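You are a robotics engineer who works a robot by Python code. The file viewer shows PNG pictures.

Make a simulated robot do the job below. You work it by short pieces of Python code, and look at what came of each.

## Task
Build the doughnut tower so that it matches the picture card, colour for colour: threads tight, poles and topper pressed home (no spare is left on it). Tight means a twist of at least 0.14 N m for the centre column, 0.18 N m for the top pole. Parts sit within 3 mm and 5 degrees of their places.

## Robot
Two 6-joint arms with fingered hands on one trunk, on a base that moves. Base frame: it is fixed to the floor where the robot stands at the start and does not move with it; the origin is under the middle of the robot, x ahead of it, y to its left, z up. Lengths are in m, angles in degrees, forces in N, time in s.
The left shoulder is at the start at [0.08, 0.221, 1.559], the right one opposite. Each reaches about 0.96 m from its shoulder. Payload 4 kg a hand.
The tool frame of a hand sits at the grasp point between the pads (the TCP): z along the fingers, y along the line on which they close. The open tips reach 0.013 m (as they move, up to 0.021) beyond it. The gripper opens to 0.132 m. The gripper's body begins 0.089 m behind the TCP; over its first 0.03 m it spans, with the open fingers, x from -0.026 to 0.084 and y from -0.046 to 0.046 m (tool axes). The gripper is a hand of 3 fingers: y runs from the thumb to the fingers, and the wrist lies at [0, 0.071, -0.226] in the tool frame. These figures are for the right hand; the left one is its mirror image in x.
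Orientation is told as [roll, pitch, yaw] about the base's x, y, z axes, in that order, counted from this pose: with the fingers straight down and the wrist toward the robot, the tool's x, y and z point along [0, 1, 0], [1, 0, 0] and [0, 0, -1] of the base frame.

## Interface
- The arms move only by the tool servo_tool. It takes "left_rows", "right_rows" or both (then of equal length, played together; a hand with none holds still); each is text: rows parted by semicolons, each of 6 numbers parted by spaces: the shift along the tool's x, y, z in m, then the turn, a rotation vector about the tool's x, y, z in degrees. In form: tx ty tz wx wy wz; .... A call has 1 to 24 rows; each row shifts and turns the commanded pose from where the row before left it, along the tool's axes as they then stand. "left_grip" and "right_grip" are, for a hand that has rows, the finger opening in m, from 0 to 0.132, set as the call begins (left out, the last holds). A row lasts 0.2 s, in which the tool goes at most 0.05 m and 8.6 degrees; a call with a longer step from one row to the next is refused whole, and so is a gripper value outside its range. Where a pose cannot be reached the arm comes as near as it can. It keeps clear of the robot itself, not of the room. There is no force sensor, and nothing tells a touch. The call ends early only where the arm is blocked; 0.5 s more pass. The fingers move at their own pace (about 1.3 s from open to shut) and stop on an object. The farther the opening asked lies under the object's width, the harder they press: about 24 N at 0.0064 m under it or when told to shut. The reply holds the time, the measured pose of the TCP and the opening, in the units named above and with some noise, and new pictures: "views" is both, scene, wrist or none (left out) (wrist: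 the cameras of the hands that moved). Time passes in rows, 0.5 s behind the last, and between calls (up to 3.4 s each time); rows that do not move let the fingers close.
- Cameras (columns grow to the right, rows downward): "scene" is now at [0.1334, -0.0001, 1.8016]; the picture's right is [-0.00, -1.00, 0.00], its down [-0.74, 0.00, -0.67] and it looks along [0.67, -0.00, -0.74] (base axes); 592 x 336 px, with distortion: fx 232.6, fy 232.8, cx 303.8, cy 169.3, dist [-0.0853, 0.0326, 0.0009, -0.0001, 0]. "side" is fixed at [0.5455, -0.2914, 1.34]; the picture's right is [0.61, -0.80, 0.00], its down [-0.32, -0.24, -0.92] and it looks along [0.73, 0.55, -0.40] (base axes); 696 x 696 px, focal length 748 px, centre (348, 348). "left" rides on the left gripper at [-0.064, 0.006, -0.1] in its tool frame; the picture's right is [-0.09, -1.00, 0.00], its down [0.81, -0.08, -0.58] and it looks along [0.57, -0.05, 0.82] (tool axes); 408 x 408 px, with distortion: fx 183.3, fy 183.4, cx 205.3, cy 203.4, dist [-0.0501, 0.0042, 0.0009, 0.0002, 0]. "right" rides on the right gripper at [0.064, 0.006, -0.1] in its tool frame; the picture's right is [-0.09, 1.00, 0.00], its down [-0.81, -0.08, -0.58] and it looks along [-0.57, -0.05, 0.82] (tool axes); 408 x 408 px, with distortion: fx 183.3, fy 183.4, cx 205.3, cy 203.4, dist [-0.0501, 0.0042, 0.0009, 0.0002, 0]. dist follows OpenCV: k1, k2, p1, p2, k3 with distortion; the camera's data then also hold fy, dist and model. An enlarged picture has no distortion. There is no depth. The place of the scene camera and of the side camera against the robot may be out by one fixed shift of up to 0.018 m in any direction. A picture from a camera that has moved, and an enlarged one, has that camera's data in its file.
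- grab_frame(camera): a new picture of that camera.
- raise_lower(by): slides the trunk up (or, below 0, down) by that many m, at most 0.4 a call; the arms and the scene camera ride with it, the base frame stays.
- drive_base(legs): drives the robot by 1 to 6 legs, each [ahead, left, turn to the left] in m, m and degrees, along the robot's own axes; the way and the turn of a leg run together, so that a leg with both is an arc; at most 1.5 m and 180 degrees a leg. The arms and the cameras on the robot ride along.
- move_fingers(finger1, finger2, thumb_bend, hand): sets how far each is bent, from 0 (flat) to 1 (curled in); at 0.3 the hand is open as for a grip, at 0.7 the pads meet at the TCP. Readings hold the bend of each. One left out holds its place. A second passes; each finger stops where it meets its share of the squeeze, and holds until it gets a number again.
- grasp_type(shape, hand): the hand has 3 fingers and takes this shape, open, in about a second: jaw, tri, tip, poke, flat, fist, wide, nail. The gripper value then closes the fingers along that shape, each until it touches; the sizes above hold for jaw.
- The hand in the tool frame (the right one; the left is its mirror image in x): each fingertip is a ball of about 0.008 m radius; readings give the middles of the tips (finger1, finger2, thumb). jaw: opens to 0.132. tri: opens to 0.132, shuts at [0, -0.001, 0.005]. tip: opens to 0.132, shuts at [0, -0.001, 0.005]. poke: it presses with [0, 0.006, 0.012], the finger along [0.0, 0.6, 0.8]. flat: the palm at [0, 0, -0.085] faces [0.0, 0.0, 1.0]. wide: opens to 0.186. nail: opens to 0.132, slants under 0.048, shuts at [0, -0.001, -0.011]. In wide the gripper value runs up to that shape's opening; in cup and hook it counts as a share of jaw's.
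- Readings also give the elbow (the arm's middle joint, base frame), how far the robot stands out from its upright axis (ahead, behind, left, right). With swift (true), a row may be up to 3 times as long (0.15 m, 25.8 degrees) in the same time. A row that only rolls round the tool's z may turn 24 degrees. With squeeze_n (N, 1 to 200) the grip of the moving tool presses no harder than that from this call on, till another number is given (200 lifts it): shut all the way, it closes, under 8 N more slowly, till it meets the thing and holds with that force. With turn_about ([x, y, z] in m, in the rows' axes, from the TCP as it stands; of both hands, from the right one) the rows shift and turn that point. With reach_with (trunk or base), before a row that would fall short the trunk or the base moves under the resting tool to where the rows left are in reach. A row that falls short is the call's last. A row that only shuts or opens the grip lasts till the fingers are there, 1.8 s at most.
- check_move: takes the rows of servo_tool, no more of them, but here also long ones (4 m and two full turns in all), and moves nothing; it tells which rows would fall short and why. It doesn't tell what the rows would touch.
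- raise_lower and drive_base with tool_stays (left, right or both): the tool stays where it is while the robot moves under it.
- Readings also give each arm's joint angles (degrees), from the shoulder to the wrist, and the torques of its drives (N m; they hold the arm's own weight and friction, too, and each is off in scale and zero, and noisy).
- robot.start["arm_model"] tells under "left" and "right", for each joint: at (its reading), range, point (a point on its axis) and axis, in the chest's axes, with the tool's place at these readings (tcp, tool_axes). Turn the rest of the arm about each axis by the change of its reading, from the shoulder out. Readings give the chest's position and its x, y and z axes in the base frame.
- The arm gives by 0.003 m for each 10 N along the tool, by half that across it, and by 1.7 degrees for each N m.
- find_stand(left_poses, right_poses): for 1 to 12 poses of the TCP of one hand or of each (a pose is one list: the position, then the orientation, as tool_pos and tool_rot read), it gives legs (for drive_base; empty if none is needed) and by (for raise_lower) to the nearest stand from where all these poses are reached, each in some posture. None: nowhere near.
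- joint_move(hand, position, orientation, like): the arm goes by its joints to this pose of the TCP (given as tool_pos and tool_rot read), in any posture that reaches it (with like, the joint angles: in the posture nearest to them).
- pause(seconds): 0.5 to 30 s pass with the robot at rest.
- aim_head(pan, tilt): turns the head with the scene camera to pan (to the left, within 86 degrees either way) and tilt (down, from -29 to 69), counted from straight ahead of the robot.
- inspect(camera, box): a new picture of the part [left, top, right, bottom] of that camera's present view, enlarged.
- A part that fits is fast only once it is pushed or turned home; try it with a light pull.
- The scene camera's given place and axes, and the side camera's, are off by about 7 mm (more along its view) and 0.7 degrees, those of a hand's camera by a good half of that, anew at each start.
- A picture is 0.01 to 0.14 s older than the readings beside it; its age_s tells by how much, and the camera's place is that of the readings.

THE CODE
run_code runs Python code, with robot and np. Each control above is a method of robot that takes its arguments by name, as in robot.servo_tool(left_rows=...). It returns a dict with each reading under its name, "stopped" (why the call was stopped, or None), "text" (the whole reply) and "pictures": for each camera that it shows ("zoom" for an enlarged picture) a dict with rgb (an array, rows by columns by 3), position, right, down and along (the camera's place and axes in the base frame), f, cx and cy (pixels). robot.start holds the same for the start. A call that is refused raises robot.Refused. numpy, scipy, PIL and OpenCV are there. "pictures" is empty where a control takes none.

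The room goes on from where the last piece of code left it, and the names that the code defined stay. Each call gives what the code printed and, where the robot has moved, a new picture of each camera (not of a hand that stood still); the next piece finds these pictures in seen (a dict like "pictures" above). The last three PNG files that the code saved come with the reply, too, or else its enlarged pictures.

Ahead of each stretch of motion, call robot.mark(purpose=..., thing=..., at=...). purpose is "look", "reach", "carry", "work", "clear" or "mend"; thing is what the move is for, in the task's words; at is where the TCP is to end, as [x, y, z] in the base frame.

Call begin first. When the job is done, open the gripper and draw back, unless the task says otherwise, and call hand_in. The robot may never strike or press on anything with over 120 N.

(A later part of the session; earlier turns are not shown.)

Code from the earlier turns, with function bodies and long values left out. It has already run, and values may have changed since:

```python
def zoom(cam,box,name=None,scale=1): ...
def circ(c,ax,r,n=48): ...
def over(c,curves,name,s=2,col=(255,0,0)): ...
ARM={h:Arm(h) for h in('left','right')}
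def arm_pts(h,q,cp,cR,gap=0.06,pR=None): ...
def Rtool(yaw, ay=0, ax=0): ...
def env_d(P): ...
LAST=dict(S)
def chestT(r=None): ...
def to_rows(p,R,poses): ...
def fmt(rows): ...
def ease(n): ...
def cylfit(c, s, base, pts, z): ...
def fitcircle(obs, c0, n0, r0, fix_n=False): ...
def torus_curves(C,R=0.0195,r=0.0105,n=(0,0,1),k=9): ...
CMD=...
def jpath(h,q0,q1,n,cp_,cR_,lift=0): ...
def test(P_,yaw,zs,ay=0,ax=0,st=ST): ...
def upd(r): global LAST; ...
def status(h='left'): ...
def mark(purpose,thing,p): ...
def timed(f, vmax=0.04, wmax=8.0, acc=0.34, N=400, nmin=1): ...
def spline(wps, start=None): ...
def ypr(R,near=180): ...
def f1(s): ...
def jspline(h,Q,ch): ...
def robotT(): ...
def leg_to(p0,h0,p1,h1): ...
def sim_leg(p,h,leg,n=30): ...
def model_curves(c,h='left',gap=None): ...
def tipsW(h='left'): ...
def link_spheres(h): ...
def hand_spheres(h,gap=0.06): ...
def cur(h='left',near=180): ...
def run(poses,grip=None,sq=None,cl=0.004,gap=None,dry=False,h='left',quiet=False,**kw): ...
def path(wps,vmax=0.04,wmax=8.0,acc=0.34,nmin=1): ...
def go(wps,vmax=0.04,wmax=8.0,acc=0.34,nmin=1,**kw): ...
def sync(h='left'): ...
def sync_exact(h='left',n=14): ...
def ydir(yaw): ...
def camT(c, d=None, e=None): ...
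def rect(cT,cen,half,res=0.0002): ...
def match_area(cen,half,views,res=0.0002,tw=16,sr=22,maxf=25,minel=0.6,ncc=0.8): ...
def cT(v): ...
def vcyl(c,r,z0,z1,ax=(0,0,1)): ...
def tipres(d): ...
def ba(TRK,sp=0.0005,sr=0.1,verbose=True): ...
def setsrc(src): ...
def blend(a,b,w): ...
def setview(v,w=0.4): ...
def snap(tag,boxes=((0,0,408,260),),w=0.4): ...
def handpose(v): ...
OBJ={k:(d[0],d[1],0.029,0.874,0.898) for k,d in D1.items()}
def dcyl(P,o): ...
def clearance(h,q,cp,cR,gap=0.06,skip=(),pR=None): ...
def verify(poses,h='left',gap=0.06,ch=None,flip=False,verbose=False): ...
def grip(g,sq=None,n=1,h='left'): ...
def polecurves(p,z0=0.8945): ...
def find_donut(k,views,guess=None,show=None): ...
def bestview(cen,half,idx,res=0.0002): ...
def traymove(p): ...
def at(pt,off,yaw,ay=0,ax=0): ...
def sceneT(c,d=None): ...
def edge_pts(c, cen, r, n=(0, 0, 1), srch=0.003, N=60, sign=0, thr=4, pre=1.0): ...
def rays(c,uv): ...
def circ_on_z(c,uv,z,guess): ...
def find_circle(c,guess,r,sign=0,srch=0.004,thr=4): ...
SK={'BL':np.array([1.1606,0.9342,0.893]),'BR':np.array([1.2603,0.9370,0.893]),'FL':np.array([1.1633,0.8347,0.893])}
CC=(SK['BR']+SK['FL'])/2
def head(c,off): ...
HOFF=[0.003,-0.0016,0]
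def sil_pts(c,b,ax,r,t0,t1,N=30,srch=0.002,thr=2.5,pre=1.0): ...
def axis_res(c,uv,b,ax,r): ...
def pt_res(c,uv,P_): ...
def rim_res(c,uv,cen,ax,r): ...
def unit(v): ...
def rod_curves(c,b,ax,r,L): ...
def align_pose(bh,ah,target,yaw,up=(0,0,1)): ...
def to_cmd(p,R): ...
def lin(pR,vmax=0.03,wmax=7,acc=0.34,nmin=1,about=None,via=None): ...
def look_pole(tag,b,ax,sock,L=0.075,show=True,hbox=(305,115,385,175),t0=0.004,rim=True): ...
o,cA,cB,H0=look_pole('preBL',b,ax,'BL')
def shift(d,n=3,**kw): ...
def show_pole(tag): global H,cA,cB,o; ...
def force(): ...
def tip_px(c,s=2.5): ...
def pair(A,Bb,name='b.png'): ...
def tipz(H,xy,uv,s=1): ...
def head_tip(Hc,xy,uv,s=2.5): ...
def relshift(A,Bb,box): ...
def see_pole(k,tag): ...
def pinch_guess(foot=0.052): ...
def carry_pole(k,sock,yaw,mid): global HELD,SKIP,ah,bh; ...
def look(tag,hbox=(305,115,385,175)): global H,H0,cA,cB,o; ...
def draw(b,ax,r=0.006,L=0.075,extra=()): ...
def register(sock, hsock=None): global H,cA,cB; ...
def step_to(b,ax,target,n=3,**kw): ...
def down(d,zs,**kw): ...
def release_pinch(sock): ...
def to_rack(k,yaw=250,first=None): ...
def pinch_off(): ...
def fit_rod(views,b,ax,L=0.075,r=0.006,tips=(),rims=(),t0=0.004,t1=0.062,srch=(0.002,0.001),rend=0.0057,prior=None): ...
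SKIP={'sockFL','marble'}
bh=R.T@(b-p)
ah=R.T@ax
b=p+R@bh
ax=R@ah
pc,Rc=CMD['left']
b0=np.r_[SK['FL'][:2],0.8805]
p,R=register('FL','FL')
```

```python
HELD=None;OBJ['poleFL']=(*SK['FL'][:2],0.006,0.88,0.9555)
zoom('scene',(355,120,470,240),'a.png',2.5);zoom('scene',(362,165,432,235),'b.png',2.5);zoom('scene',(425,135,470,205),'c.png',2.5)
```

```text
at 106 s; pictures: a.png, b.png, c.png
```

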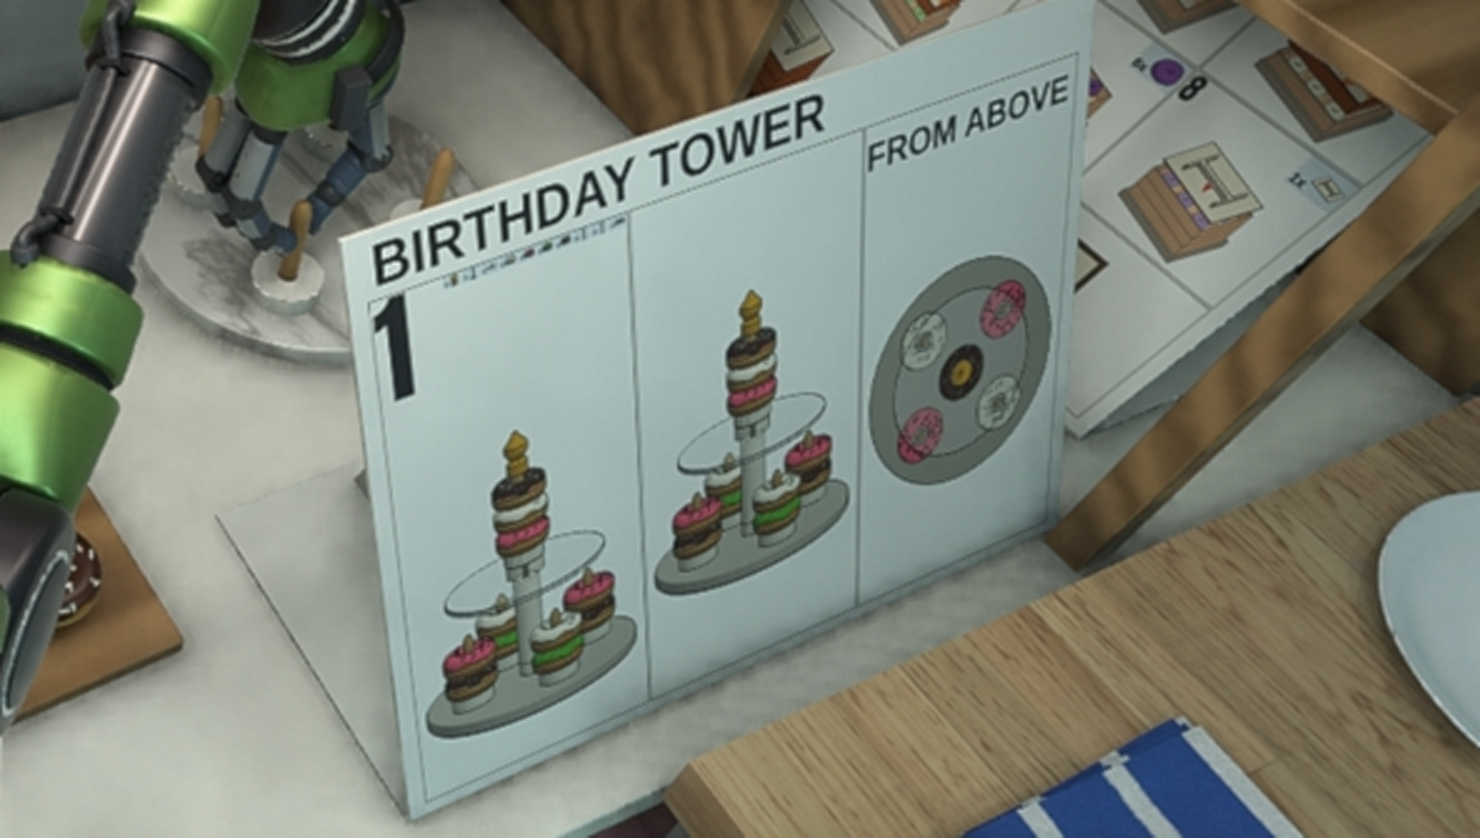

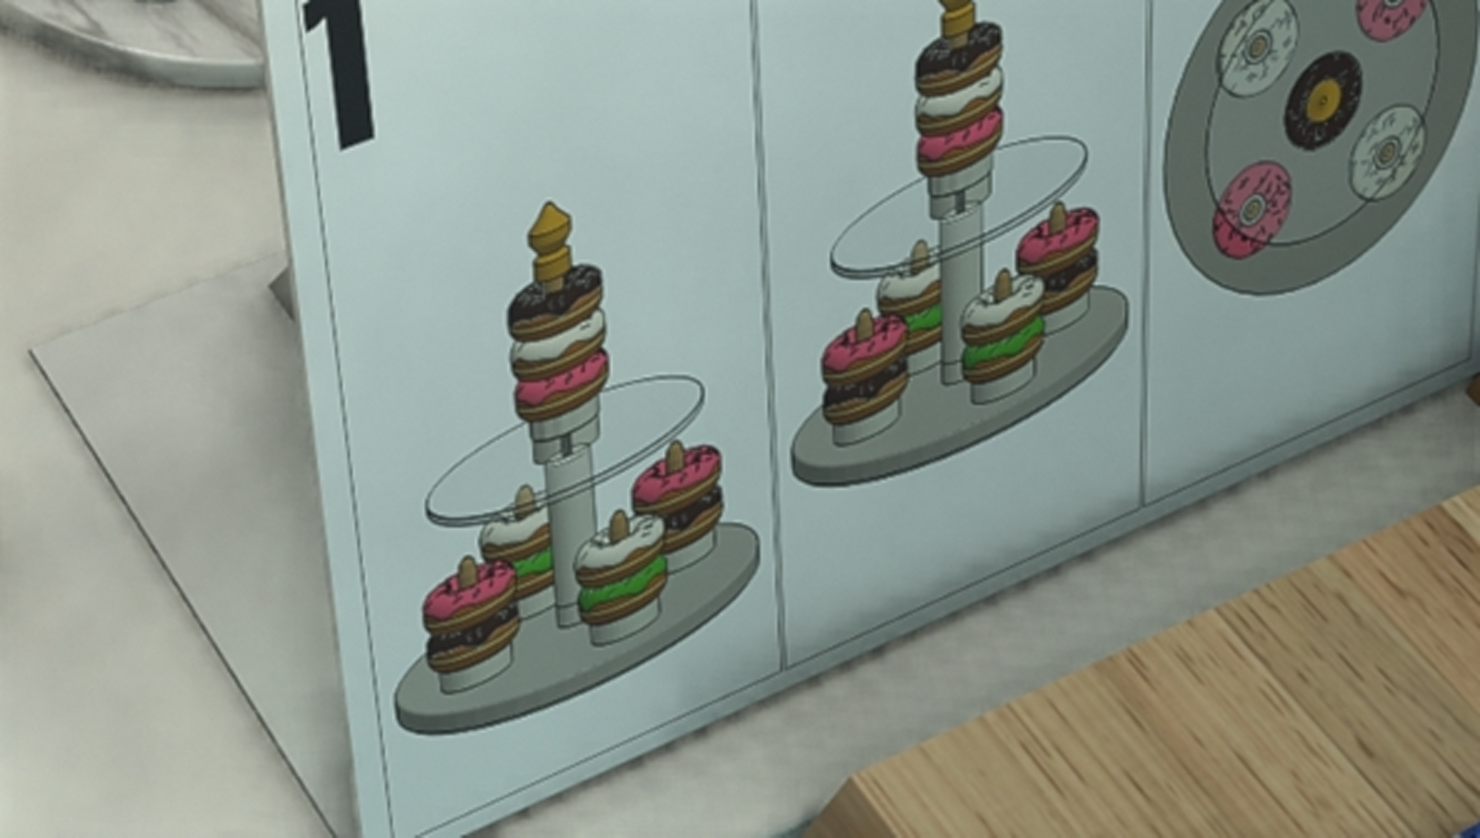

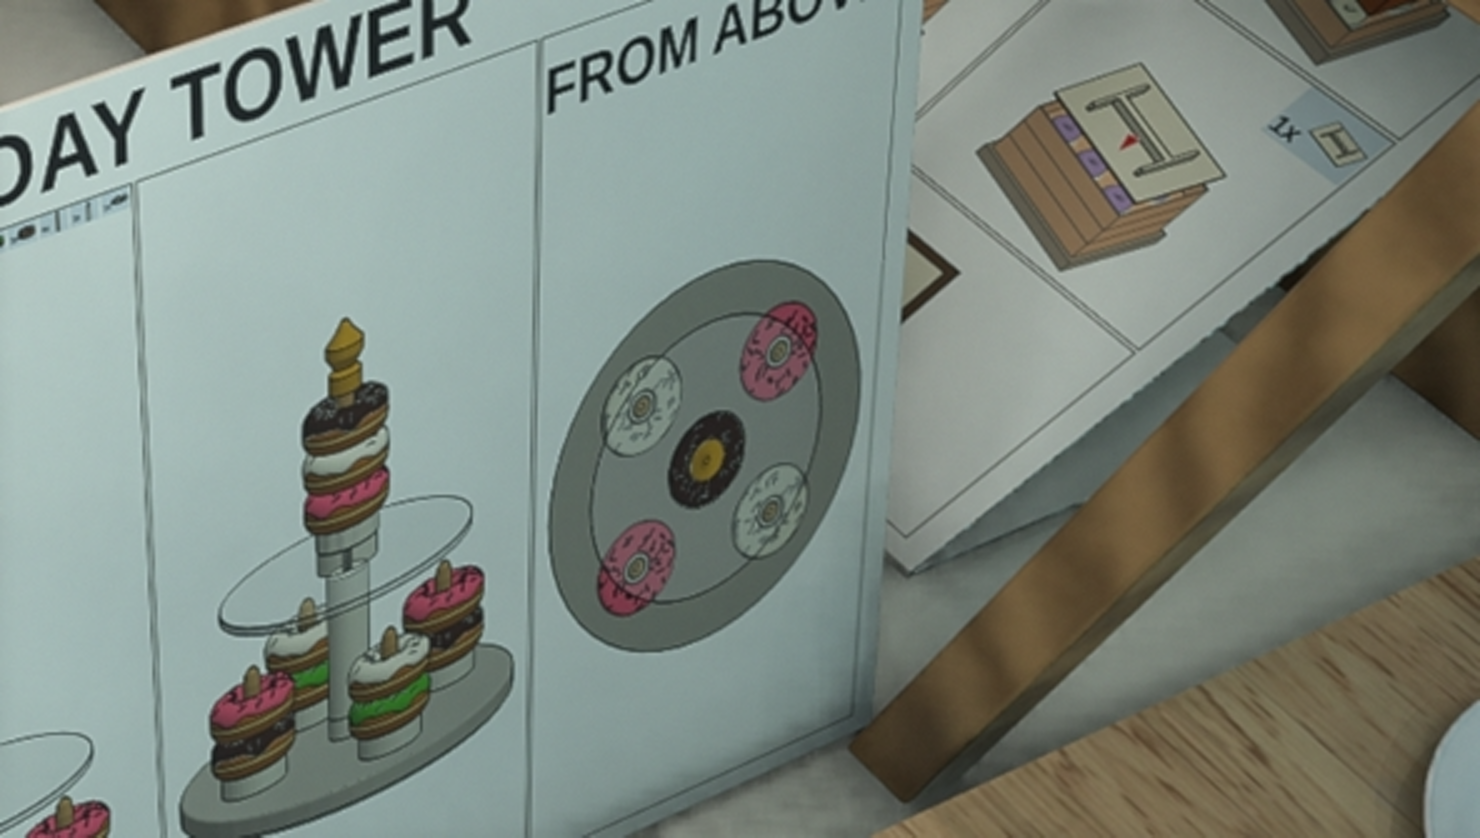

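```python
cp_,cR_=chestT();print(cp_)
def feas(xy,zs,cz,yaws,ay=0,ax=0,gap=0.072,skip=()):
    global SKIP
    old=SKIP;SKIP=set(skip);out=[]
    for y in yaws:
        v=verify([(np.array([*xy[:2],z]),Rtool(y,ay,ax)) for z in zs],gap=gap,ch=(np.r_[cp_[:2],cz],cR_))
        if not isinstance(v,str) and v[0][0]>0.004 and v[1]>4: out.append((y,int(v[0][0]*1000),int(v[1])))
    SKIP=old;return out
for cz in (1.32,1.348,1.38,1.42):
    print('cz',cz)
    for k in ('BR','BL','FR','FL'):
        print(' ',k,feas(SK[k],(0.91,0.945,0.98),cz,range(110,271,10),skip=('sock'+k,'marble')))
```

```text
[0.6808 0.2416 1.3484]
cz 1.32
  BR [(180, 21, 15), (190, 23, 21), (200, 24, 13), (230, 23, 5), (240, 16, 16), (250, 11, 20), (260, 15, 12)]
  BL [(130, 13, 6), (140, 19, 10), (150, 19, 15), (160, 20, 19), (170, 20, 23), (180, 21, 27), (190, 23, 24), (200, 25, 15), (210, 27, 5), (240, 27, 8), (250, 24, 17), (260, 22, 27), (270, 21, 26)]
  FR [(120, 19, 9), (130, 19, 15), (140, 19, 19), (150, 19, 23), (160, 20, 27), (170, 16, 30), (180, 12, 24), (190, 7, 14)]
  FL [(140, 20, 6), (150, 20, 10), (160, 21, 14), (170, 22, 18), (180, 23, 21), (190, 25, 15), (200, 27, 6), (240, 11, 12), (250, 4, 21)]
cz 1.348
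  BR [(190, 23, 14), (200, 24, 14), (230, 28, 5), (240, 24, 17), (250, 22, 12)]
  BL [(120, 7, 5), (130, 14, 9), (140, 19, 13), (150, 19, 17), (160, 19, 22), (170, 20, 26), (180, 21, 30), (190, 23, 25), (200, 24, 16), (210, 27, 6), (240, 26, 8), (250, 24, 18), (260, 22, 28), (270, 21, 29)]
  FR [(130, 19, 14), (140, 19, 22), (150, 19, 26), (160, 20, 30), (170, 16, 33), (180, 12, 25), (190, 5, 15)]
  FL [(140, 19, 8), (150, 20, 13), (160, 20, 17), (170, 21, 21), (180, 23, 25), (190, 25, 16), (200, 27, 7), (230, 18, 4), (240, 9, 13)]
cz 1.38
  BR [(200, 17, 6), (230, 27, 6)]
  BL [(130, 8, 10), (140, 19, 16), (150, 19, 21), (160, 19, 25), (170, 20, 29), (180, 21, 33), (190, 22, 27), (200, 24, 17), (210, 27, 6), (240, 26, 9), (250, 24, 20), (260, 22, 30), (270, 20, 32)]
  FR [(140, 19, 16), (150, 19, 25), (160, 20, 31), (170, 18, 36), (180, 12, 27), (190, 4, 16)]
  FL [(130, 19, 6), (140, 19, 11), (150, 19, 16), (160, 20, 21), (170, 21, 25), (180, 22, 27), (190, 24, 18), (200, 26, 8), (230, 18, 5), (240, 10, 15)]
cz 1.42
  BR []
  BL [(150, 19, 19), (160, 20, 27), (170, 20, 33), (180, 21, 37), (190, 22, 29), (200, 24, 19), (210, 27, 7), (240, 26, 10), (250, 23, 22), (260, 22, 32), (270, 20, 36)]
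  FR [(150, 19, 11), (160, 20, 21), (170, 21, 27), (180, 13, 29), (190, 6, 18)]
  FL [(120, 19, 6), (130, 19, 11), (140, 19, 16), (150, 19, 21), (160, 20, 25), (170, 20, 30), (180, 22, 30), (190, 23, 20), (200, 26, 9), (230, 17, 6), (240, 9, 16)]
at 106 s; pictures: none, as the robot has not moved
```

```python
for cz in (1.32,1.348,1.38,1.42):
    print('cz',cz)
    for k in ('chocA','chocB','chocC','pinkA','pinkB','pinkC','pinkD','whiteA','whiteB','whiteC','greenB','greenC','greenD'):
        print(' ',k,[(a,b_) for a,b_,c_ in feas(OBJ[k],(0.891,0.93,0.975),cz,range(130,281,15),skip=(k,))])
```

```text
cz 1.32
  chocA []
  chocB [(250, 8), (265, 10), (280, 8)]
  chocC [(250, 13)]
  pinkA [(250, 15), (265, 10)]
  pinkB []
  pinkC [(220, 6)]
  pinkD []
  whiteA [(235, 10), (250, 7)]
  whiteB []
  whiteC []
  greenB []
  greenC []
  greenD []
cz 1.348
  chocA [(280, 7)]
  chocB [(250, 8), (265, 10), (280, 8)]
  chocC [(250, 13), (265, 10)]
  pinkA [(235, 24), (250, 15), (265, 10)]
  pinkB []
  pinkC [(220, 6)]
  pinkD []
  whiteA [(235, 10), (250, 7)]
  whiteB []
  whiteC []
  greenB []
  greenC []
  greenD []
cz 1.38
  chocA [(250, 14), (280, 23)]
  chocB [(250, 8), (265, 10), (280, 8)]
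  chocC [(235, 5), (250, 13), (265, 10), (280, 12)]
  pinkA [(220, 24), (235, 24), (250, 15), (265, 10)]
  pinkB [(220, 6)]
  pinkC [(220, 6)]
  pinkD []
  whiteA [(220, 7), (235, 10), (250, 7)]
  whiteB []
  whiteC [(280, 15)]
  greenB [(235, 9), (250, 12), (265, 12)]
  greenC []
  greenD []
cz 1.42
  chocA [(250, 14), (280, 32)]
  chocB [(250, 8), (265, 10), (280, 8)]
  chocC [(235, 5), (250, 13), (265, 10), (280, 12)]
  pinkA [(220, 24), (235, 24), (250, 15), (265, 10)]
  pinkB [(220, 6), (235, 18), (250, 11), (280, 11)]
  pinkC [(220, 6)]
  pinkD []
  whiteA [(220, 7), (235, 10), (250, 7)]
  whiteB []
  whiteC [(250, 17), (265, 13), (280, 15)]
  greenB [(220, 12), (235, 9), (250, 12), (265, 12)]
  greenC []
  greenD []
at 106 s; pictures: none, as the robot has not moved
```

```python
def why(xy,zs,cz,yaws,ay=0,ax=0,gap=0.072,skip=(),ch=None):
    global SKIP
    old=SKIP;SKIP=set(skip);out=[]
    for y in yaws:
        c_=ch or (np.r_[cp_[:2],cz],cR_)
        PS=[(np.array([*xy[:2],z]),Rtool(y,ay,ax)) for z in zs]
        v=verify(PS,gap=gap,ch=c_)
        if isinstance(v,str): out.append('%d:-'%y)
        else:
            q=[q for q in ARM['left'].ik(*PS[0],*c_) if q[5]<0][0]
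            out.append('%d:%d %s j%d'%(y,v[0][0]*1000,v[0][1],v[1]))
    SKIP=old;return ' | '.join(out)
for cz in (1.348,1.44):
  print(cz)
  for k in ('chocA','chocB','chocC','pinkC','pinkD','whiteB','whiteC','greenB','greenD','greenC'):
    print(k,why(OBJ[k],(0.891,0.93),cz,range(150,281,15),skip=(k,)))
print(robot.start['arm_model']['left'])
```

```text
1.348
chocA 150:1 fore1-toppole j-19 | 165:-4 fing-disc j-11 | 180:-9 fing-disc j-3 | 195:-11 fing-disc j5 | 210:-9 fing-disc j12 | 225:-4 fing-disc j18 | 240:5 fing-disc j13 | 255:8 fore1-toppole j0 | 270:7 fore1-toppole j-2
chocB 150:8 fing-pinkC j-1 | 165:0 fing-pinkC j6 | 180:-3 fing-pinkC j14 | 195:-1 fing-pinkC j20 | 210:-3 fing-pinkC j11 | 225:2 fing-pinkC j-2 | 240:11 fing-chocC j0 | 255:8 fing-chocC j14 | 270:10 fing-chocC j18
chocC 150:9 fing-whiteC j0 | 165:0 fing-whiteC j8 | 180:-4 fing-whiteC j15 | 195:0 fing-whiteC j13 | 210:-4 fing-whiteC j3 | 225:0 fing-whiteC j-4 | 240:9 fing-whiteC j9 | 255:12 fing-chocB j13 | 270:10 fing-chocB j12
pinkC 150:2 fing-whiteB j-8 | 165:-2 fing-whiteB j0 | 180:0 fing-whiteB j7 | 195:-2 fing-whiteB j15 | 210:0 fing-whiteB j15 | 225:9 fing-whiteB j5 | 240:10 fing-disc j-6 | 255:1 fing-disc j7 | 270:-3 fing-disc j15
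pinkD 150:7 fing-whiteC j-16 | 165:2 fing-whiteC j-7 | 180:2 fing-knob j1 | 195:2 fing-toppole j1 | 210:1 fing-toppole j0 | 225:3 fing-knob j-1 | 240:9 fing-whiteB j-2 | 255:1 fing-whiteB j-2 | 270:0 fing-whiteB j-1
whiteB 150:7 fore1-toppole j-16 | 165:3 fing-pinkC j-8 | 180:0 fing-pinkC j0 | 195:1 fing-pinkC j8 | 210:1 fing-pinkB j11 | 225:4 fing-pinkB j9 | 240:0 fing-pinkD j2 | 255:-2 fing-pinkD j-4 | 270:0 fing-pinkD j8
whiteC 150:1 fing-pinkD j-5 | 165:1 fing-pinkD j3 | 180:0 fing-chocC j5 | 195:-2 fing-chocC j3 | 210:0 fing-chocC j2 | 225:9 fing-chocC j-3 | 240:20 fing-chocC j2 | 255:15 fing-pinkC j3 | 270:13 fing-pinkC j4
greenB 150:3 fing-topper j-37 | 165:-9 fing-topper j-29 | 180:-11 fing-topper j-20 | 195:-3 fing-topper j-12 | 210:10 fing-topper j-3 | 225:10 fing-whiteA j4 | 240:9 fing-whiteA j7 | 255:14 fing-greenC j6 | 270:11 fing-greenD j5
greenD 150:5 fing-greenC j-38 | 165:2 fing-greenC j-30 | 180:4 fing-greenC j-22 | 195:2 fing-greenC j-13 | 210:6 fing-greenC j-4 | 225:15 fing-greenC j-1 | 240:17 fing-topper j-3 | 255:12 fing-topper j-5 | 270:16 fing-topper j-6
greenC 150:14 fing-greenD j-46 | 165:6 fing-greenD j-39 | 180:3 fing-greenD j-31 | 195:6 fing-greenD j-23 | 210:15 fing-greenD j-15 | 225:18 fing-greenB j-14 | 240:15 fing-greenB j-14 | 255:18 fing-greenB j-13 | 270:26 fing-greenB j-10
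1.44
chocA 150:5 fing-disc j-9 | 165:-4 fing-disc j-1 | 180:-9 fing-disc j7 | 195:-11 fing-disc j16 | 210:-9 fing-disc j25 | 225:-4 fing-disc j32 | 240:5 fing-disc j18 | 255:18 fing-disc j2 | 270:31 fing-disc j0
chocB 150:8 fing-pinkC j9 | 165:0 fing-pinkC j18 | 180:-3 fing-pinkC j26 | 195:-1 fing-pinkC j31 | 210:-3 fing-pinkC j15 | 225:2 fing-pinkC j-1 | 240:11 fing-chocC j2 | 255:8 fing-chocC j19 | 270:10 fing-chocC j32
chocC 150:9 fing-whiteC j12 | 165:0 fing-whiteC j21 | 180:-4 fing-whiteC j25 | 195:0 fing-whiteC j23 | 210:-4 fing-whiteC j6 | 225:0 fing-whiteC j-3 | 240:9 fing-whiteC j13 | 255:12 fing-chocB j24 | 270:10 fing-chocB j26
pinkC 150:2 fing-whiteB j2 | 165:-2 fing-whiteB j11 | 180:0 fing-whiteB j20 | 195:-2 fing-whiteB j27 | 210:0 fing-whiteB j25 | 225:9 fing-whiteB j8 | 240:10 fing-disc j-6 | 255:1 fing-disc j11 | 270:-3 fing-disc j26
pinkD 150:7 fing-whiteC j-4 | 165:2 fing-whiteC j5 | 180:2 fing-knob j15 | 195:2 fing-toppole j13 | 210:1 fing-toppole j12 | 225:3 fing-knob j10 | 240:9 fing-whiteB j0 | 255:1 fing-whiteB j5 | 270:0 fing-whiteB j11
whiteB 150:12 fing-pinkC j-5 | 165:3 fing-pinkC j3 | 180:0 fing-pinkC j12 | 195:1 fing-pinkC j22 | 210:1 fing-pinkB j22 | 225:4 fing-pinkB j20 | 240:0 fing-pinkD j5 | 255:-2 fing-pinkD j-2 | 270:0 fing-pinkD j15
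whiteC 150:1 fing-pinkD j6 | 165:1 fing-pinkD j16 | 180:0 fing-chocC j17 | 195:-2 fing-chocC j15 | 210:0 fing-chocC j14 | 225:9 fing-chocC j-2 | 240:20 fing-chocC j6 | 255:15 fing-pinkC j15 | 270:13 fing-pinkC j16
greenB 150:3 fing-topper j-25 | 165:-9 fing-topper j-18 | 180:-11 fing-topper j-9 | 195:-3 fing-topper j-1 | 210:10 fing-topper j5 | 225:10 fing-whiteA j6 | 240:9 fing-whiteA j7 | 255:14 fing-greenC j10 | 270:11 fing-greenD j13
greenD 150:5 fing-greenC j-25 | 165:2 fing-greenC j-18 | 180:4 fing-greenC j-9 | 195:2 fing-greenC j0 | 210:6 fing-greenC j2 | 225:15 fing-greenC j2 | 240:17 fing-topper j4 | 255:12 fing-topper j8 | 270:16 fing-topper j7
greenC 150:14 fing-greenD j-32 | 165:6 fing-greenD j-27 | 180:3 fing-greenD j-20 | 195:6 fing-greenD j-12 | 210:15 fing-greenD j-13 | 225:18 fing-greenB j-14 | 240:15 fing-greenB j-14 | 255:18 fing-greenB j-13 | 270:26 fing-greenB j-10
{'at': [0.0, 38.79, 0.0, 37.12, -0.01, -115.78, -0.01], 'range': [[-107.0, 107.0], [-66.0, 124.0], [0.0, 0.0], [2.0, 147.0], [-164.0, 164.0], [-115.0, 115.0], [-172.0, 172.0]], 'point': [[0.074, 0.2208, 0.104], [0.0744, 0.2208, 0.0004], [0.1452, 0.2208, -0.087], [0.3399, 0.2208, -0.2671], [0.437, 0.2208, -0.3302], [0.6628, 0.2208, -0.386], [0.6181, 0.2208, -0.4399]], 'axis': [[-0.0036, 0.0, 1.0], [-0.0001, -1.0, 0.0], [0.0, 0.0, 0.0], [-0.0001, -1.0, 0.0], [-0.9708, 0.0, 0.2399], [-0.0001, -1.0, -0.0002], [0.6382, -0.0002, 0.7699]], 'slides': [False, False, False, False, False, False, False], 'tcp': [0.5935, 0.2208, -0.612], 'tool_axes': [[0.0002, 1.0, 0.0001], [1.0, -0.0002, 0.006], [0.006, 0.0001, -1.0]]}
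at 106 s; pictures: none, as the robot has not moved
```

```python
DG=0.072;DOFF=np.array([0,0.001,0.005])
def dpose(xy,zc,yaw,off=None): return at([xy[0],xy[1],zc],DOFF if off is None else off,yaw)
def ring(c=DOFF,n=12): 
    t=np.linspace(0,2*np.pi,n,endpoint=False);return np.stack([c[0]+0.0175*np.cos(t),c[1]+0.0175*np.sin(t),np.full(n,c[2]),np.full(n,0.0115)],1)
print(why(OBJ['chocA'],(0.891,0.93,0.97),1.348,range(238,256,3),skip=('chocA',)))
print(why(OBJ['pinkC'],(0.891,0.93,0.97),1.348,range(212,232,3),skip=('pinkC',)))
print(why(SK['BR'],(0.91,0.94,0.982),1.348,range(184,206,3),skip=('sockBR','marble')))
SKIP=set();c=cur();g=dpose(OBJ['chocA'],0.886,245)
W=[[c[0],c[1],0.955,*c[3:]],[c[0]-0.008,c[1]-0.002,0.975,c[3]+2],[0.95,0.85,0.975,205],[g[0]+0.05,g[1]-0.015,0.96,236],[g[0],g[1],0.93,245]]
go(W,gap=DG,dry=True)
```

```text
238:4 fing-disc j13 | 241:6 fing-disc j11 | 244:9 fing-disc j8 | 247:9 fore1-toppole j6 | 250:9 fore1-toppole j3 | 253:8 fore1-toppole j1
212:1 fing-whiteB j11 | 215:3 fing-whiteB j11 | 218:5 fing-whiteB j9 | 221:6 fing-whiteB j7 | 224:8 fing-whiteB j4 | 227:11 fing-whiteB j2 | 230:13 fing-whiteB j0
184:20 wrist-shelf j9 | 187:20 wrist-shelf j12 | 190:21 wrist-shelf j14 | 193:22 wrist-shelf j16 | 196:22 wrist-shelf j17 | 199:23 wrist-shelf j15 | 202:24 wrist-shelf j11 | 205:25 wrist-shelf j8
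15 rows ((0.0065, 'fing-poleFL', 3), 9.3, 'maxdq', 7.6) every row is in reach
at 106 s; pictures: scene, side
```

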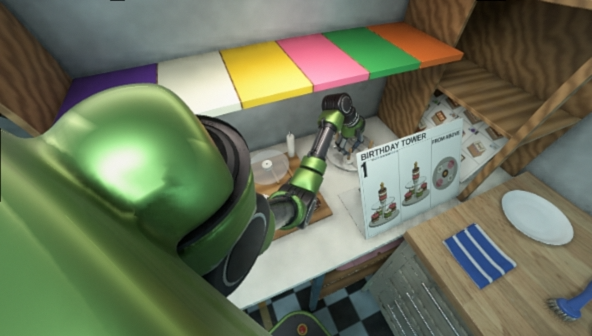

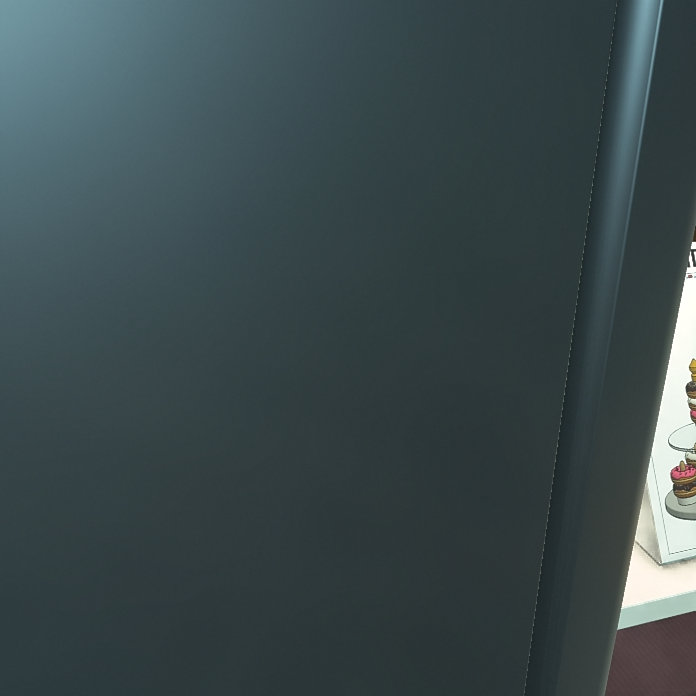

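```python
Hc=sceneT(zoom('scene',(240,70,400,260)));Hh=dict(Hc);Hh['position']=Hh['position']-np.array(HOFF)
q=np.array(LAST['left_joint angles']);o_=arm_pts('left',q,*chestT(),0.02)
cv=[circ(s[:3],s[:3]-Hh['position'],s[3]) for k,S in o_.items() for s in S if k.startswith(('fore','wrist'))]
over(Hh,cv,'a.png',2.5)
```

```text
at 106 s; pictures: a.png
```

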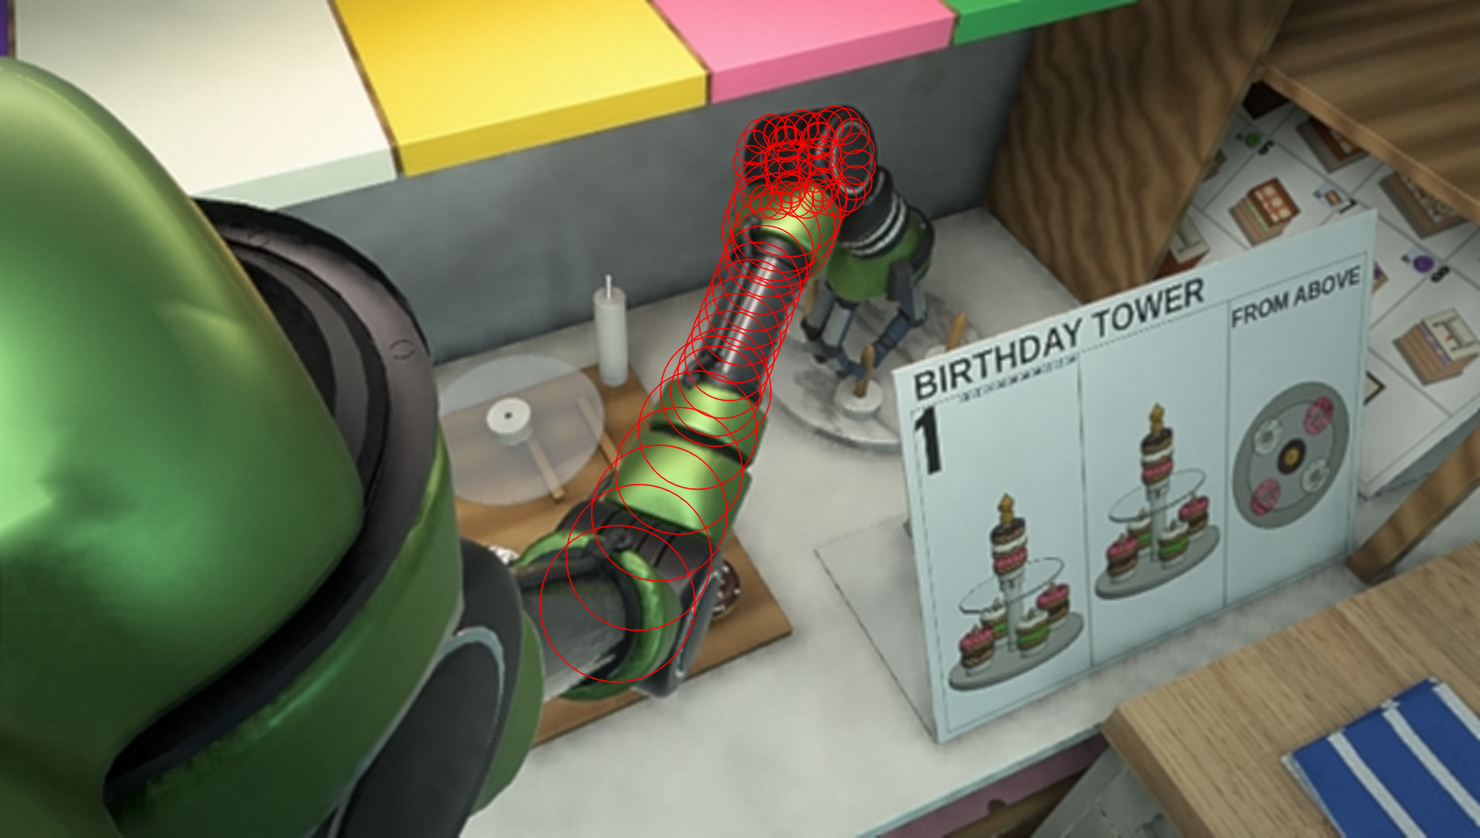

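```python
def clearance(h,q,cp,cR,gap=0.06,skip=(),pR=None):
    o=arm_pts(h,q,cp,cR,gap)
    if pR is not None:
        p,R=pR
        for k,s in hand_spheres(h,gap).items(): o[k]=np.hstack([s[:,:3]@R.T+p,s[:,3:]])
        if HELD is not None: o['held']=np.hstack([HELD[:,:3]@R.T+p,HELD[:,3:]])
    ks=np.concatenate([[k]*len(s) for k,s in o.items()]);P_=np.vstack(list(o.values()));best=(9,None)
    D=env_d(P_[:,:3]);D['table']=D['table']+0.05*np.isin(ks,['fing','held'])
    armm=0.012*~np.isin(ks,['fing','held','palm','cam','neck','wrist'])
    for k,c in OBJ.items():
        if k not in SKIP: D[k]=dcyl(P_[:,:3],c)-armm
    for e,d in D.items():
        d=d-P_[:,3];i=d.argmin()
        if d[i]<best[0]: best=(d[i],str(ks[i])+'-'+e)
    return best
def dry(W,start=None,gap=DG,ch=None,verbose=False,**k):
    W=[list(w)+[0]*(6-len(w)) for w in W];s=list(start)+[0]*(6-len(start)) if start is not None else cur(near=W[0][3])
    PS=timed(spline([s]+W),**k);return len(PS),verify(PS,gap=gap,ch=ch,verbose=verbose)
SKIP={'chocB'};c=cur();g=dpose(OBJ['chocB'],0.886,258)
for axm in (0,-10,10):
    W=[[c[0],c[1],0.955,*c[3:]],[c[0]-0.008,c[1]-0.002,0.975,c[3]+8,0,axm*0.3],[1.07,0.825,0.972,215,0,axm],[g[0]+0.02,g[1],0.955,250,0,axm*0.3],[g[0],g[1],0.925,258],g]
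    print(axm,dry(W))
print(why(OBJ['chocB'],(0.891,0.93,0.97),1.348,range(244,275,4),skip=('chocB',)))
print(why(SK['BR'],(0.91,0.94,0.982),1.348,range(232,256,3),skip=('sockBR','marble')))
print(why(OBJ['pinkC'],(0.891,0.93,0.97),1.348,range(212,232,3),skip=('pinkC','chocB')))
```

```text
0 (14, ((0.0077, 'fing-poleFL', 4), -6.0, 'maxdq', 354.2))
-10 (15, ((0.0025, 'fing-poleFL', 5), -6.8, 'maxdq', 354.9))
10 (15, ((0.01, 'fing-chocC', 15), -7.0, 'maxdq', 354.1))
244:10 fing-chocC j3 | 248:9 fing-chocC j6 | 252:8 fing-chocC j9 | 256:8 fing-chocC j13 | 260:9 fing-chocC j16 | 264:10 fing-chocC j14 | 268:11 fing-chocC j13 | 272:9 fing-chocC j12
232:25 wrist-shelf j8 | 235:24 wrist-shelf j11 | 238:23 wrist-shelf j15 | 241:22 wrist-shelf j17 | 244:22 wrist-shelf j16 | 247:21 wrist-shelf j14 | 250:20 wrist-shelf j12 | 253:20 wrist-shelf j8
212:1 fing-whiteB j11 | 215:3 fing-whiteB j11 | 218:5 fing-whiteB j9 | 221:6 fing-whiteB j7 | 224:8 fing-whiteB j4 | 227:11 fing-whiteB j2 | 230:13 fing-whiteB j0
at 106 s; pictures: none, as the robot has not moved
```

```python
for ay,ax_ in((0,0),(6,0),(-6,0),(0,4),(0,-4)):
    print(ay,ax_,why(OBJ['chocB'],(0.891,0.93,0.97),1.348,range(148,172,4),ay=ay,ax=ax_,gap=0.067,skip=('chocB',)))
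g=dpose(OBJ['chocB'],0.886,158);verify([(np.array(g[:3])+[0,0,z],Rtool(158)) for z in(0,0.04,0.085)],gap=0.067,verbose=True)
print(why(OBJ['chocB'],(0.891,0.93,0.97),1.348,range(212,230,3),gap=0.067,skip=('chocB',)))
```

```text
0 0 148:3 elbow-toppole j-6 | 152:5 elbow-toppole j-4 | 156:5 fing-pinkC j-2 | 160:3 fing-pinkC j0 | 164:1 fing-pinkC j1 | 168:0 fing-pinkC j3
6 0 148:0 elbow-toppole j-9 | 152:1 elbow-toppole j-7 | 156:1 elbow-toppole j-5 | 160:1 elbow-toppole j-3 | 164:1 fing-pinkC j-1 | 168:0 fing-pinkC j0
-6 0 148:8 fing-pinkC j-3 | 152:6 fing-pinkC j-1 | 156:3 fing-pinkC j0 | 160:2 fing-pinkC j2 | 164:0 fing-pinkC j4 | 168:0 fing-pinkC j6
0 4 148:0 elbow-toppole j-5 | 152:2 elbow-toppole j-3 | 156:3 fing-pinkC j0 | 160:1 fing-pinkC j1 | 164:0 fing-pinkC j3 | 168:-1 fing-pinkC j5
0 -4 148:9 elbow-toppole j-7 | 152:7 fing-pinkC j-5 | 156:5 fing-pinkC j-4 | 160:3 fing-pinkC j-2 | 164:1 fing-pinkC j0 | 168:0 fing-pinkC j1
1 [0.9512 0.8065 0.891 ] [  41.    9.    0.  110.   42. -107.  115.] 0.005 fing-pinkC
2 [0.9512 0.8065 0.931 ] [  41.   12.    0.  114.   43. -112.  120.] 0.021 elbow-toppole
3 [0.9512 0.8065 0.976 ] [  41.   15.    0.  117.   46. -117.  125.] 0.007 elbow-toppole
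212:0 fing-pinkC j7 | 215:0 fing-pinkC j5 | 218:0 fing-pinkC j2 | 221:1 fing-pinkC j0 | 224:3 fing-pinkC j-2 | 227:4 fing-pinkC j-4
at 106 s; pictures: none, as the robot has not moved
```

```python
for cz in (1.375,1.39):
    print(cz)
    print(' BR',why(SK['BR'],(0.91,0.94,0.982),cz,range(188,212,4),skip=('sockBR','marble')))
    print(' BR ax4',why(SK['BR'],(0.91,0.94,0.982),cz,range(188,212,4),ax=4,skip=('sockBR','marble')))
    print(' chocA',why(OBJ['chocA'],(0.891,0.93,0.97),cz,range(238,256,4),skip=('chocA',)))
    print(' chocB',why(OBJ['chocB'],(0.891,0.93,0.96),cz,range(148,166,4),gap=0.068,skip=('chocB',)))
    print(' pinkC',why(OBJ['pinkC'],(0.891,0.93,0.96),cz,range(216,232,4),skip=('pinkC',)))
    print(' pinkB',why(OBJ['pinkB'],(0.891,0.93,0.96),cz,range(216,244,6),skip=('pinkB',)))
for cz in (1.35,1.39,1.42,1.44):
    print(cz,'CC',why(CC,(0.945,0.975),cz,range(100,221,15),gap=0.045,skip=('marble',)))
    print(cz,'FR',why(SK['FR'],(0.91,0.94,0.982),cz,range(140,200,10),skip=('sockFR','marble')))
```

```text
1.375
 BR 188:- | 192:- | 196:16 elbow-shelf j6 | 200:23 wrist-shelf j9 | 204:24 wrist-shelf j10 | 208:25 wrist-shelf j5
 BR ax4 188:21 fing-poleBL j15 | 192:20 fing-poleBL j18 | 196:21 fing-poleBL j20 | 200:22 fing-poleBL j15 | 204:23 fing-poleBL j10 | 208:26 fing-poleBL j5
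 chocA 238:4 fing-disc j15 | 242:7 fing-disc j11 | 246:10 fing-disc j8 | 250:10 fore1-toppole j4 | 254:10 fore1-toppole j0
 chocB 148:9 fing-pinkC j-2 | 152:7 fing-pinkC j0 | 156:4 fing-pinkC j1 | 160:2 fing-pinkC j3 | 164:1 fing-pinkC j5
 pinkC 216:3 fing-whiteB j13 | 220:6 fing-whiteB j9 | 224:8 fing-whiteB j6 | 228:11 fing-whiteB j2
 pinkB 216:3 fing-topper j6 | 222:8 fing-topper j5 | 228:13 fing-topper j4 | 234:18 fing-topper j3 | 240:15 fing-knob j3
1.39
 BR 188:- | 192:- | 196:- | 200:- | 204:3 elbow-shelf j0 | 208:14 elbow-shelf j4
 BR ax4 188:13 elbow-shelf j7 | 192:20 fing-poleBL j12 | 196:21 fing-poleBL j15 | 200:22 fing-poleBL j16 | 204:23 fing-poleBL j11 | 208:26 fing-poleBL j6
 chocA 238:4 fing-disc j15 | 242:7 fing-disc j12 | 246:10 fing-disc j8 | 250:14 fing-disc j4 | 254:17 fing-disc j1
 chocB 148:9 fing-pinkC j0 | 152:7 fing-pinkC j1 | 156:4 fing-pinkC j3 | 160:2 fing-pinkC j5 | 164:1 fing-pinkC j7
 pinkC 216:3 fing-whiteB j14 | 220:6 fing-whiteB j10 | 224:8 fing-whiteB j6 | 228:11 fing-whiteB j2
 pinkB 216:3 fing-topper j7 | 222:8 fing-topper j6 | 228:13 fing-topper j6 | 234:18 fing-topper j5 | 240:15 fing-knob j4
1.35 CC 100:- | 115:16 fing-poleBL j8 | 130:17 fing-poleBL j13 | 145:16 fing-poleBL j20 | 160:16 fing-poleBL j26 | 175:21 fing-poleBL j32 | 190:20 fing-poleFL j20 | 205:15 fing-poleFL j5 | 220:17 fing-poleFL j-5
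1.35 FR 140:17 wrist-shelf j22 | 150:17 wrist-shelf j26 | 160:18 wrist-shelf j30 | 170:17 fore1-card j33 | 180:12 fore1-card j25 | 190:5 fore1-card j15
1.39 CC 100:- | 115:- | 130:17 fing-poleBL j18 | 145:16 fing-poleBL j24 | 160:16 fing-poleBL j31 | 175:21 fing-poleBL j37 | 190:20 fing-poleFL j22 | 205:15 fing-poleFL j6 | 220:17 fing-poleFL j-5
1.39 FR 140:17 wrist-shelf j12 | 150:17 wrist-shelf j22 | 160:18 wrist-shelf j29 | 170:18 fore1-card j34 | 180:11 fore1-card j27 | 190:4 fore1-card j16
1.42 CC 100:- | 115:- | 130:-8 elbow-shelf j7 | 145:16 fing-poleBL j25 | 160:16 fing-poleBL j34 | 175:21 fing-poleBL j40 | 190:20 fing-poleFL j24 | 205:15 fing-poleFL j7 | 220:17 fing-poleFL j-5
1.42 FR 140:- | 150:17 wrist-shelf j11 | 160:18 wrist-shelf j21 | 170:19 wrist-shelf j27 | 180:13 fore1-card j29 | 190:6 fore1-card j18
1.44 CC 100:- | 115:- | 130:- | 145:14 elbow-shelf j19 | 160:16 fing-poleBL j30 | 175:21 fing-poleBL j37 | 190:20 fing-poleFL j25 | 205:15 fing-poleFL j7 | 220:17 fing-poleFL j-5
1.44 FR 140:- | 150:- | 160:17 wrist-shelf j13 | 170:18 wrist-shelf j21 | 180:20 fore1-card j26 | 190:11 fore1-card j18
at 106 s; pictures: none, as the robot has not moved
```

```python
def lift_trunk(by,**k):
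    z0=chestT()[0][2];upd(robot.raise_lower(by=by,**k))
    if not k: CMD['left']=(CMD['left'][0]+[0,0,by],CMD['left'][1])
    sync_exact();status()
p,R=CMD['left'];mark('clear','pole',p+[0,0,0.023])
SKIP={'poleFL','sockFL','marble'}
run([(p-[0,0,0.004],R),(p-[0,0,0.004],R)],grip=DG,cl=-0.02,quiet=True);print(LAST['left_finger_gap'])
lift_trunk(0.027)
SKIP=set();c=cur();g=dpose(OBJ['chocA'],0.886,246)
W=[[c[0]-0.004,c[1],0.974,c[3]+1],[1.10,0.835,0.977,183],[0.95,0.85,0.972,205],[g[0]+0.05,g[1]-0.015,0.955,237],[g[0],g[1],0.925,246]]
print(dry(W))
```

```text
0.0415
cmd shift mm [-0.1  -0.18 -0.22] rot [ 0.04 -0.03 -0.01] rms 0.95 tips [-0.2 -0.8  0.7  0.2  0.3  0.6  0.8  0.3  0.7]
t 108.5 left p [1.1615 0.8409 0.9577] err mm [-0.5  0.8  0.1] rot [-0.06 -0.05  0.03] gap 0.0718 q [24.2, 31.1, 0.0, 83.8, 30.9, -85.8, 138.3] chest z 1.374 stopped None
(14, ((0.0111, 'fing-poleFL', 2), 9.7, 'maxdq', 7.7))
at 108 s; pictures: scene, right, left, side
```

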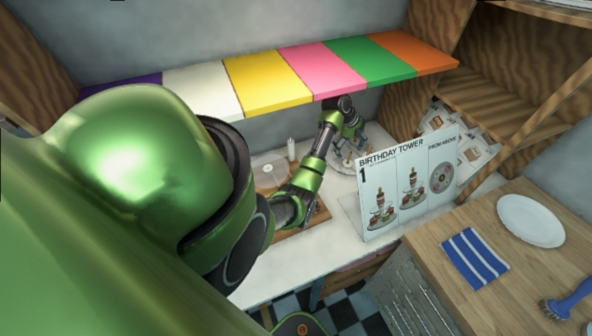

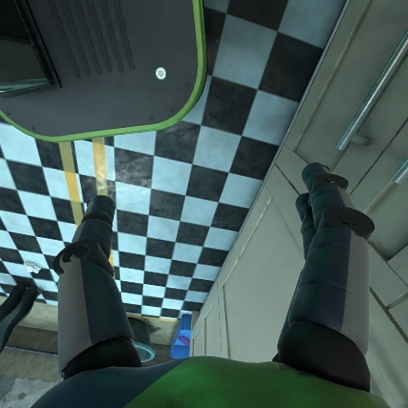

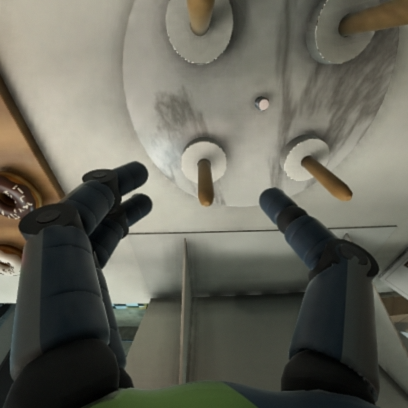

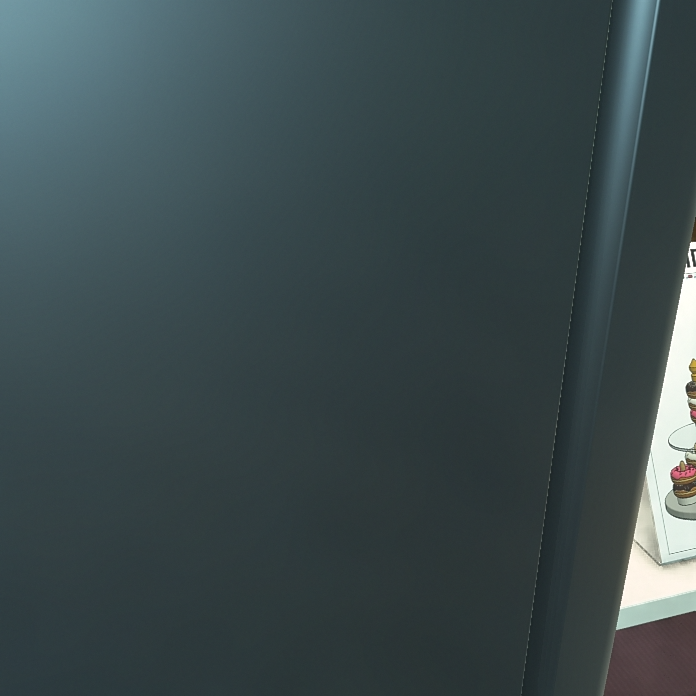

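```python
mark('reach','chocolate doughnut',g[:3]);go(W)
v=snap('chocA',((110,70,300,260),),w=0.3)[0];c_=cT(v)
C0=np.array([*OBJ['chocA'][:2],0.8855])
over(c_,torus_curves(C0,0.0185,0.0105),'a.png',2.5)
```

```text
14 rows ((0.0111, 'fing-poleFL', 2), 9.7, 'maxdq', 7.7) every row is in reach
t 111.8 left p [0.7261 0.8939 0.9262] err mm [ 0.9 -0.7  1.2] rot [-0.22 -0.01 -0.05] gap 0.0718 q [68.6, 1.3, 0.0, 121.1, 13.9, -84.8, 161.8] chest z 1.374 stopped None
at 112 s; pictures: scene, left, side, a.png
```

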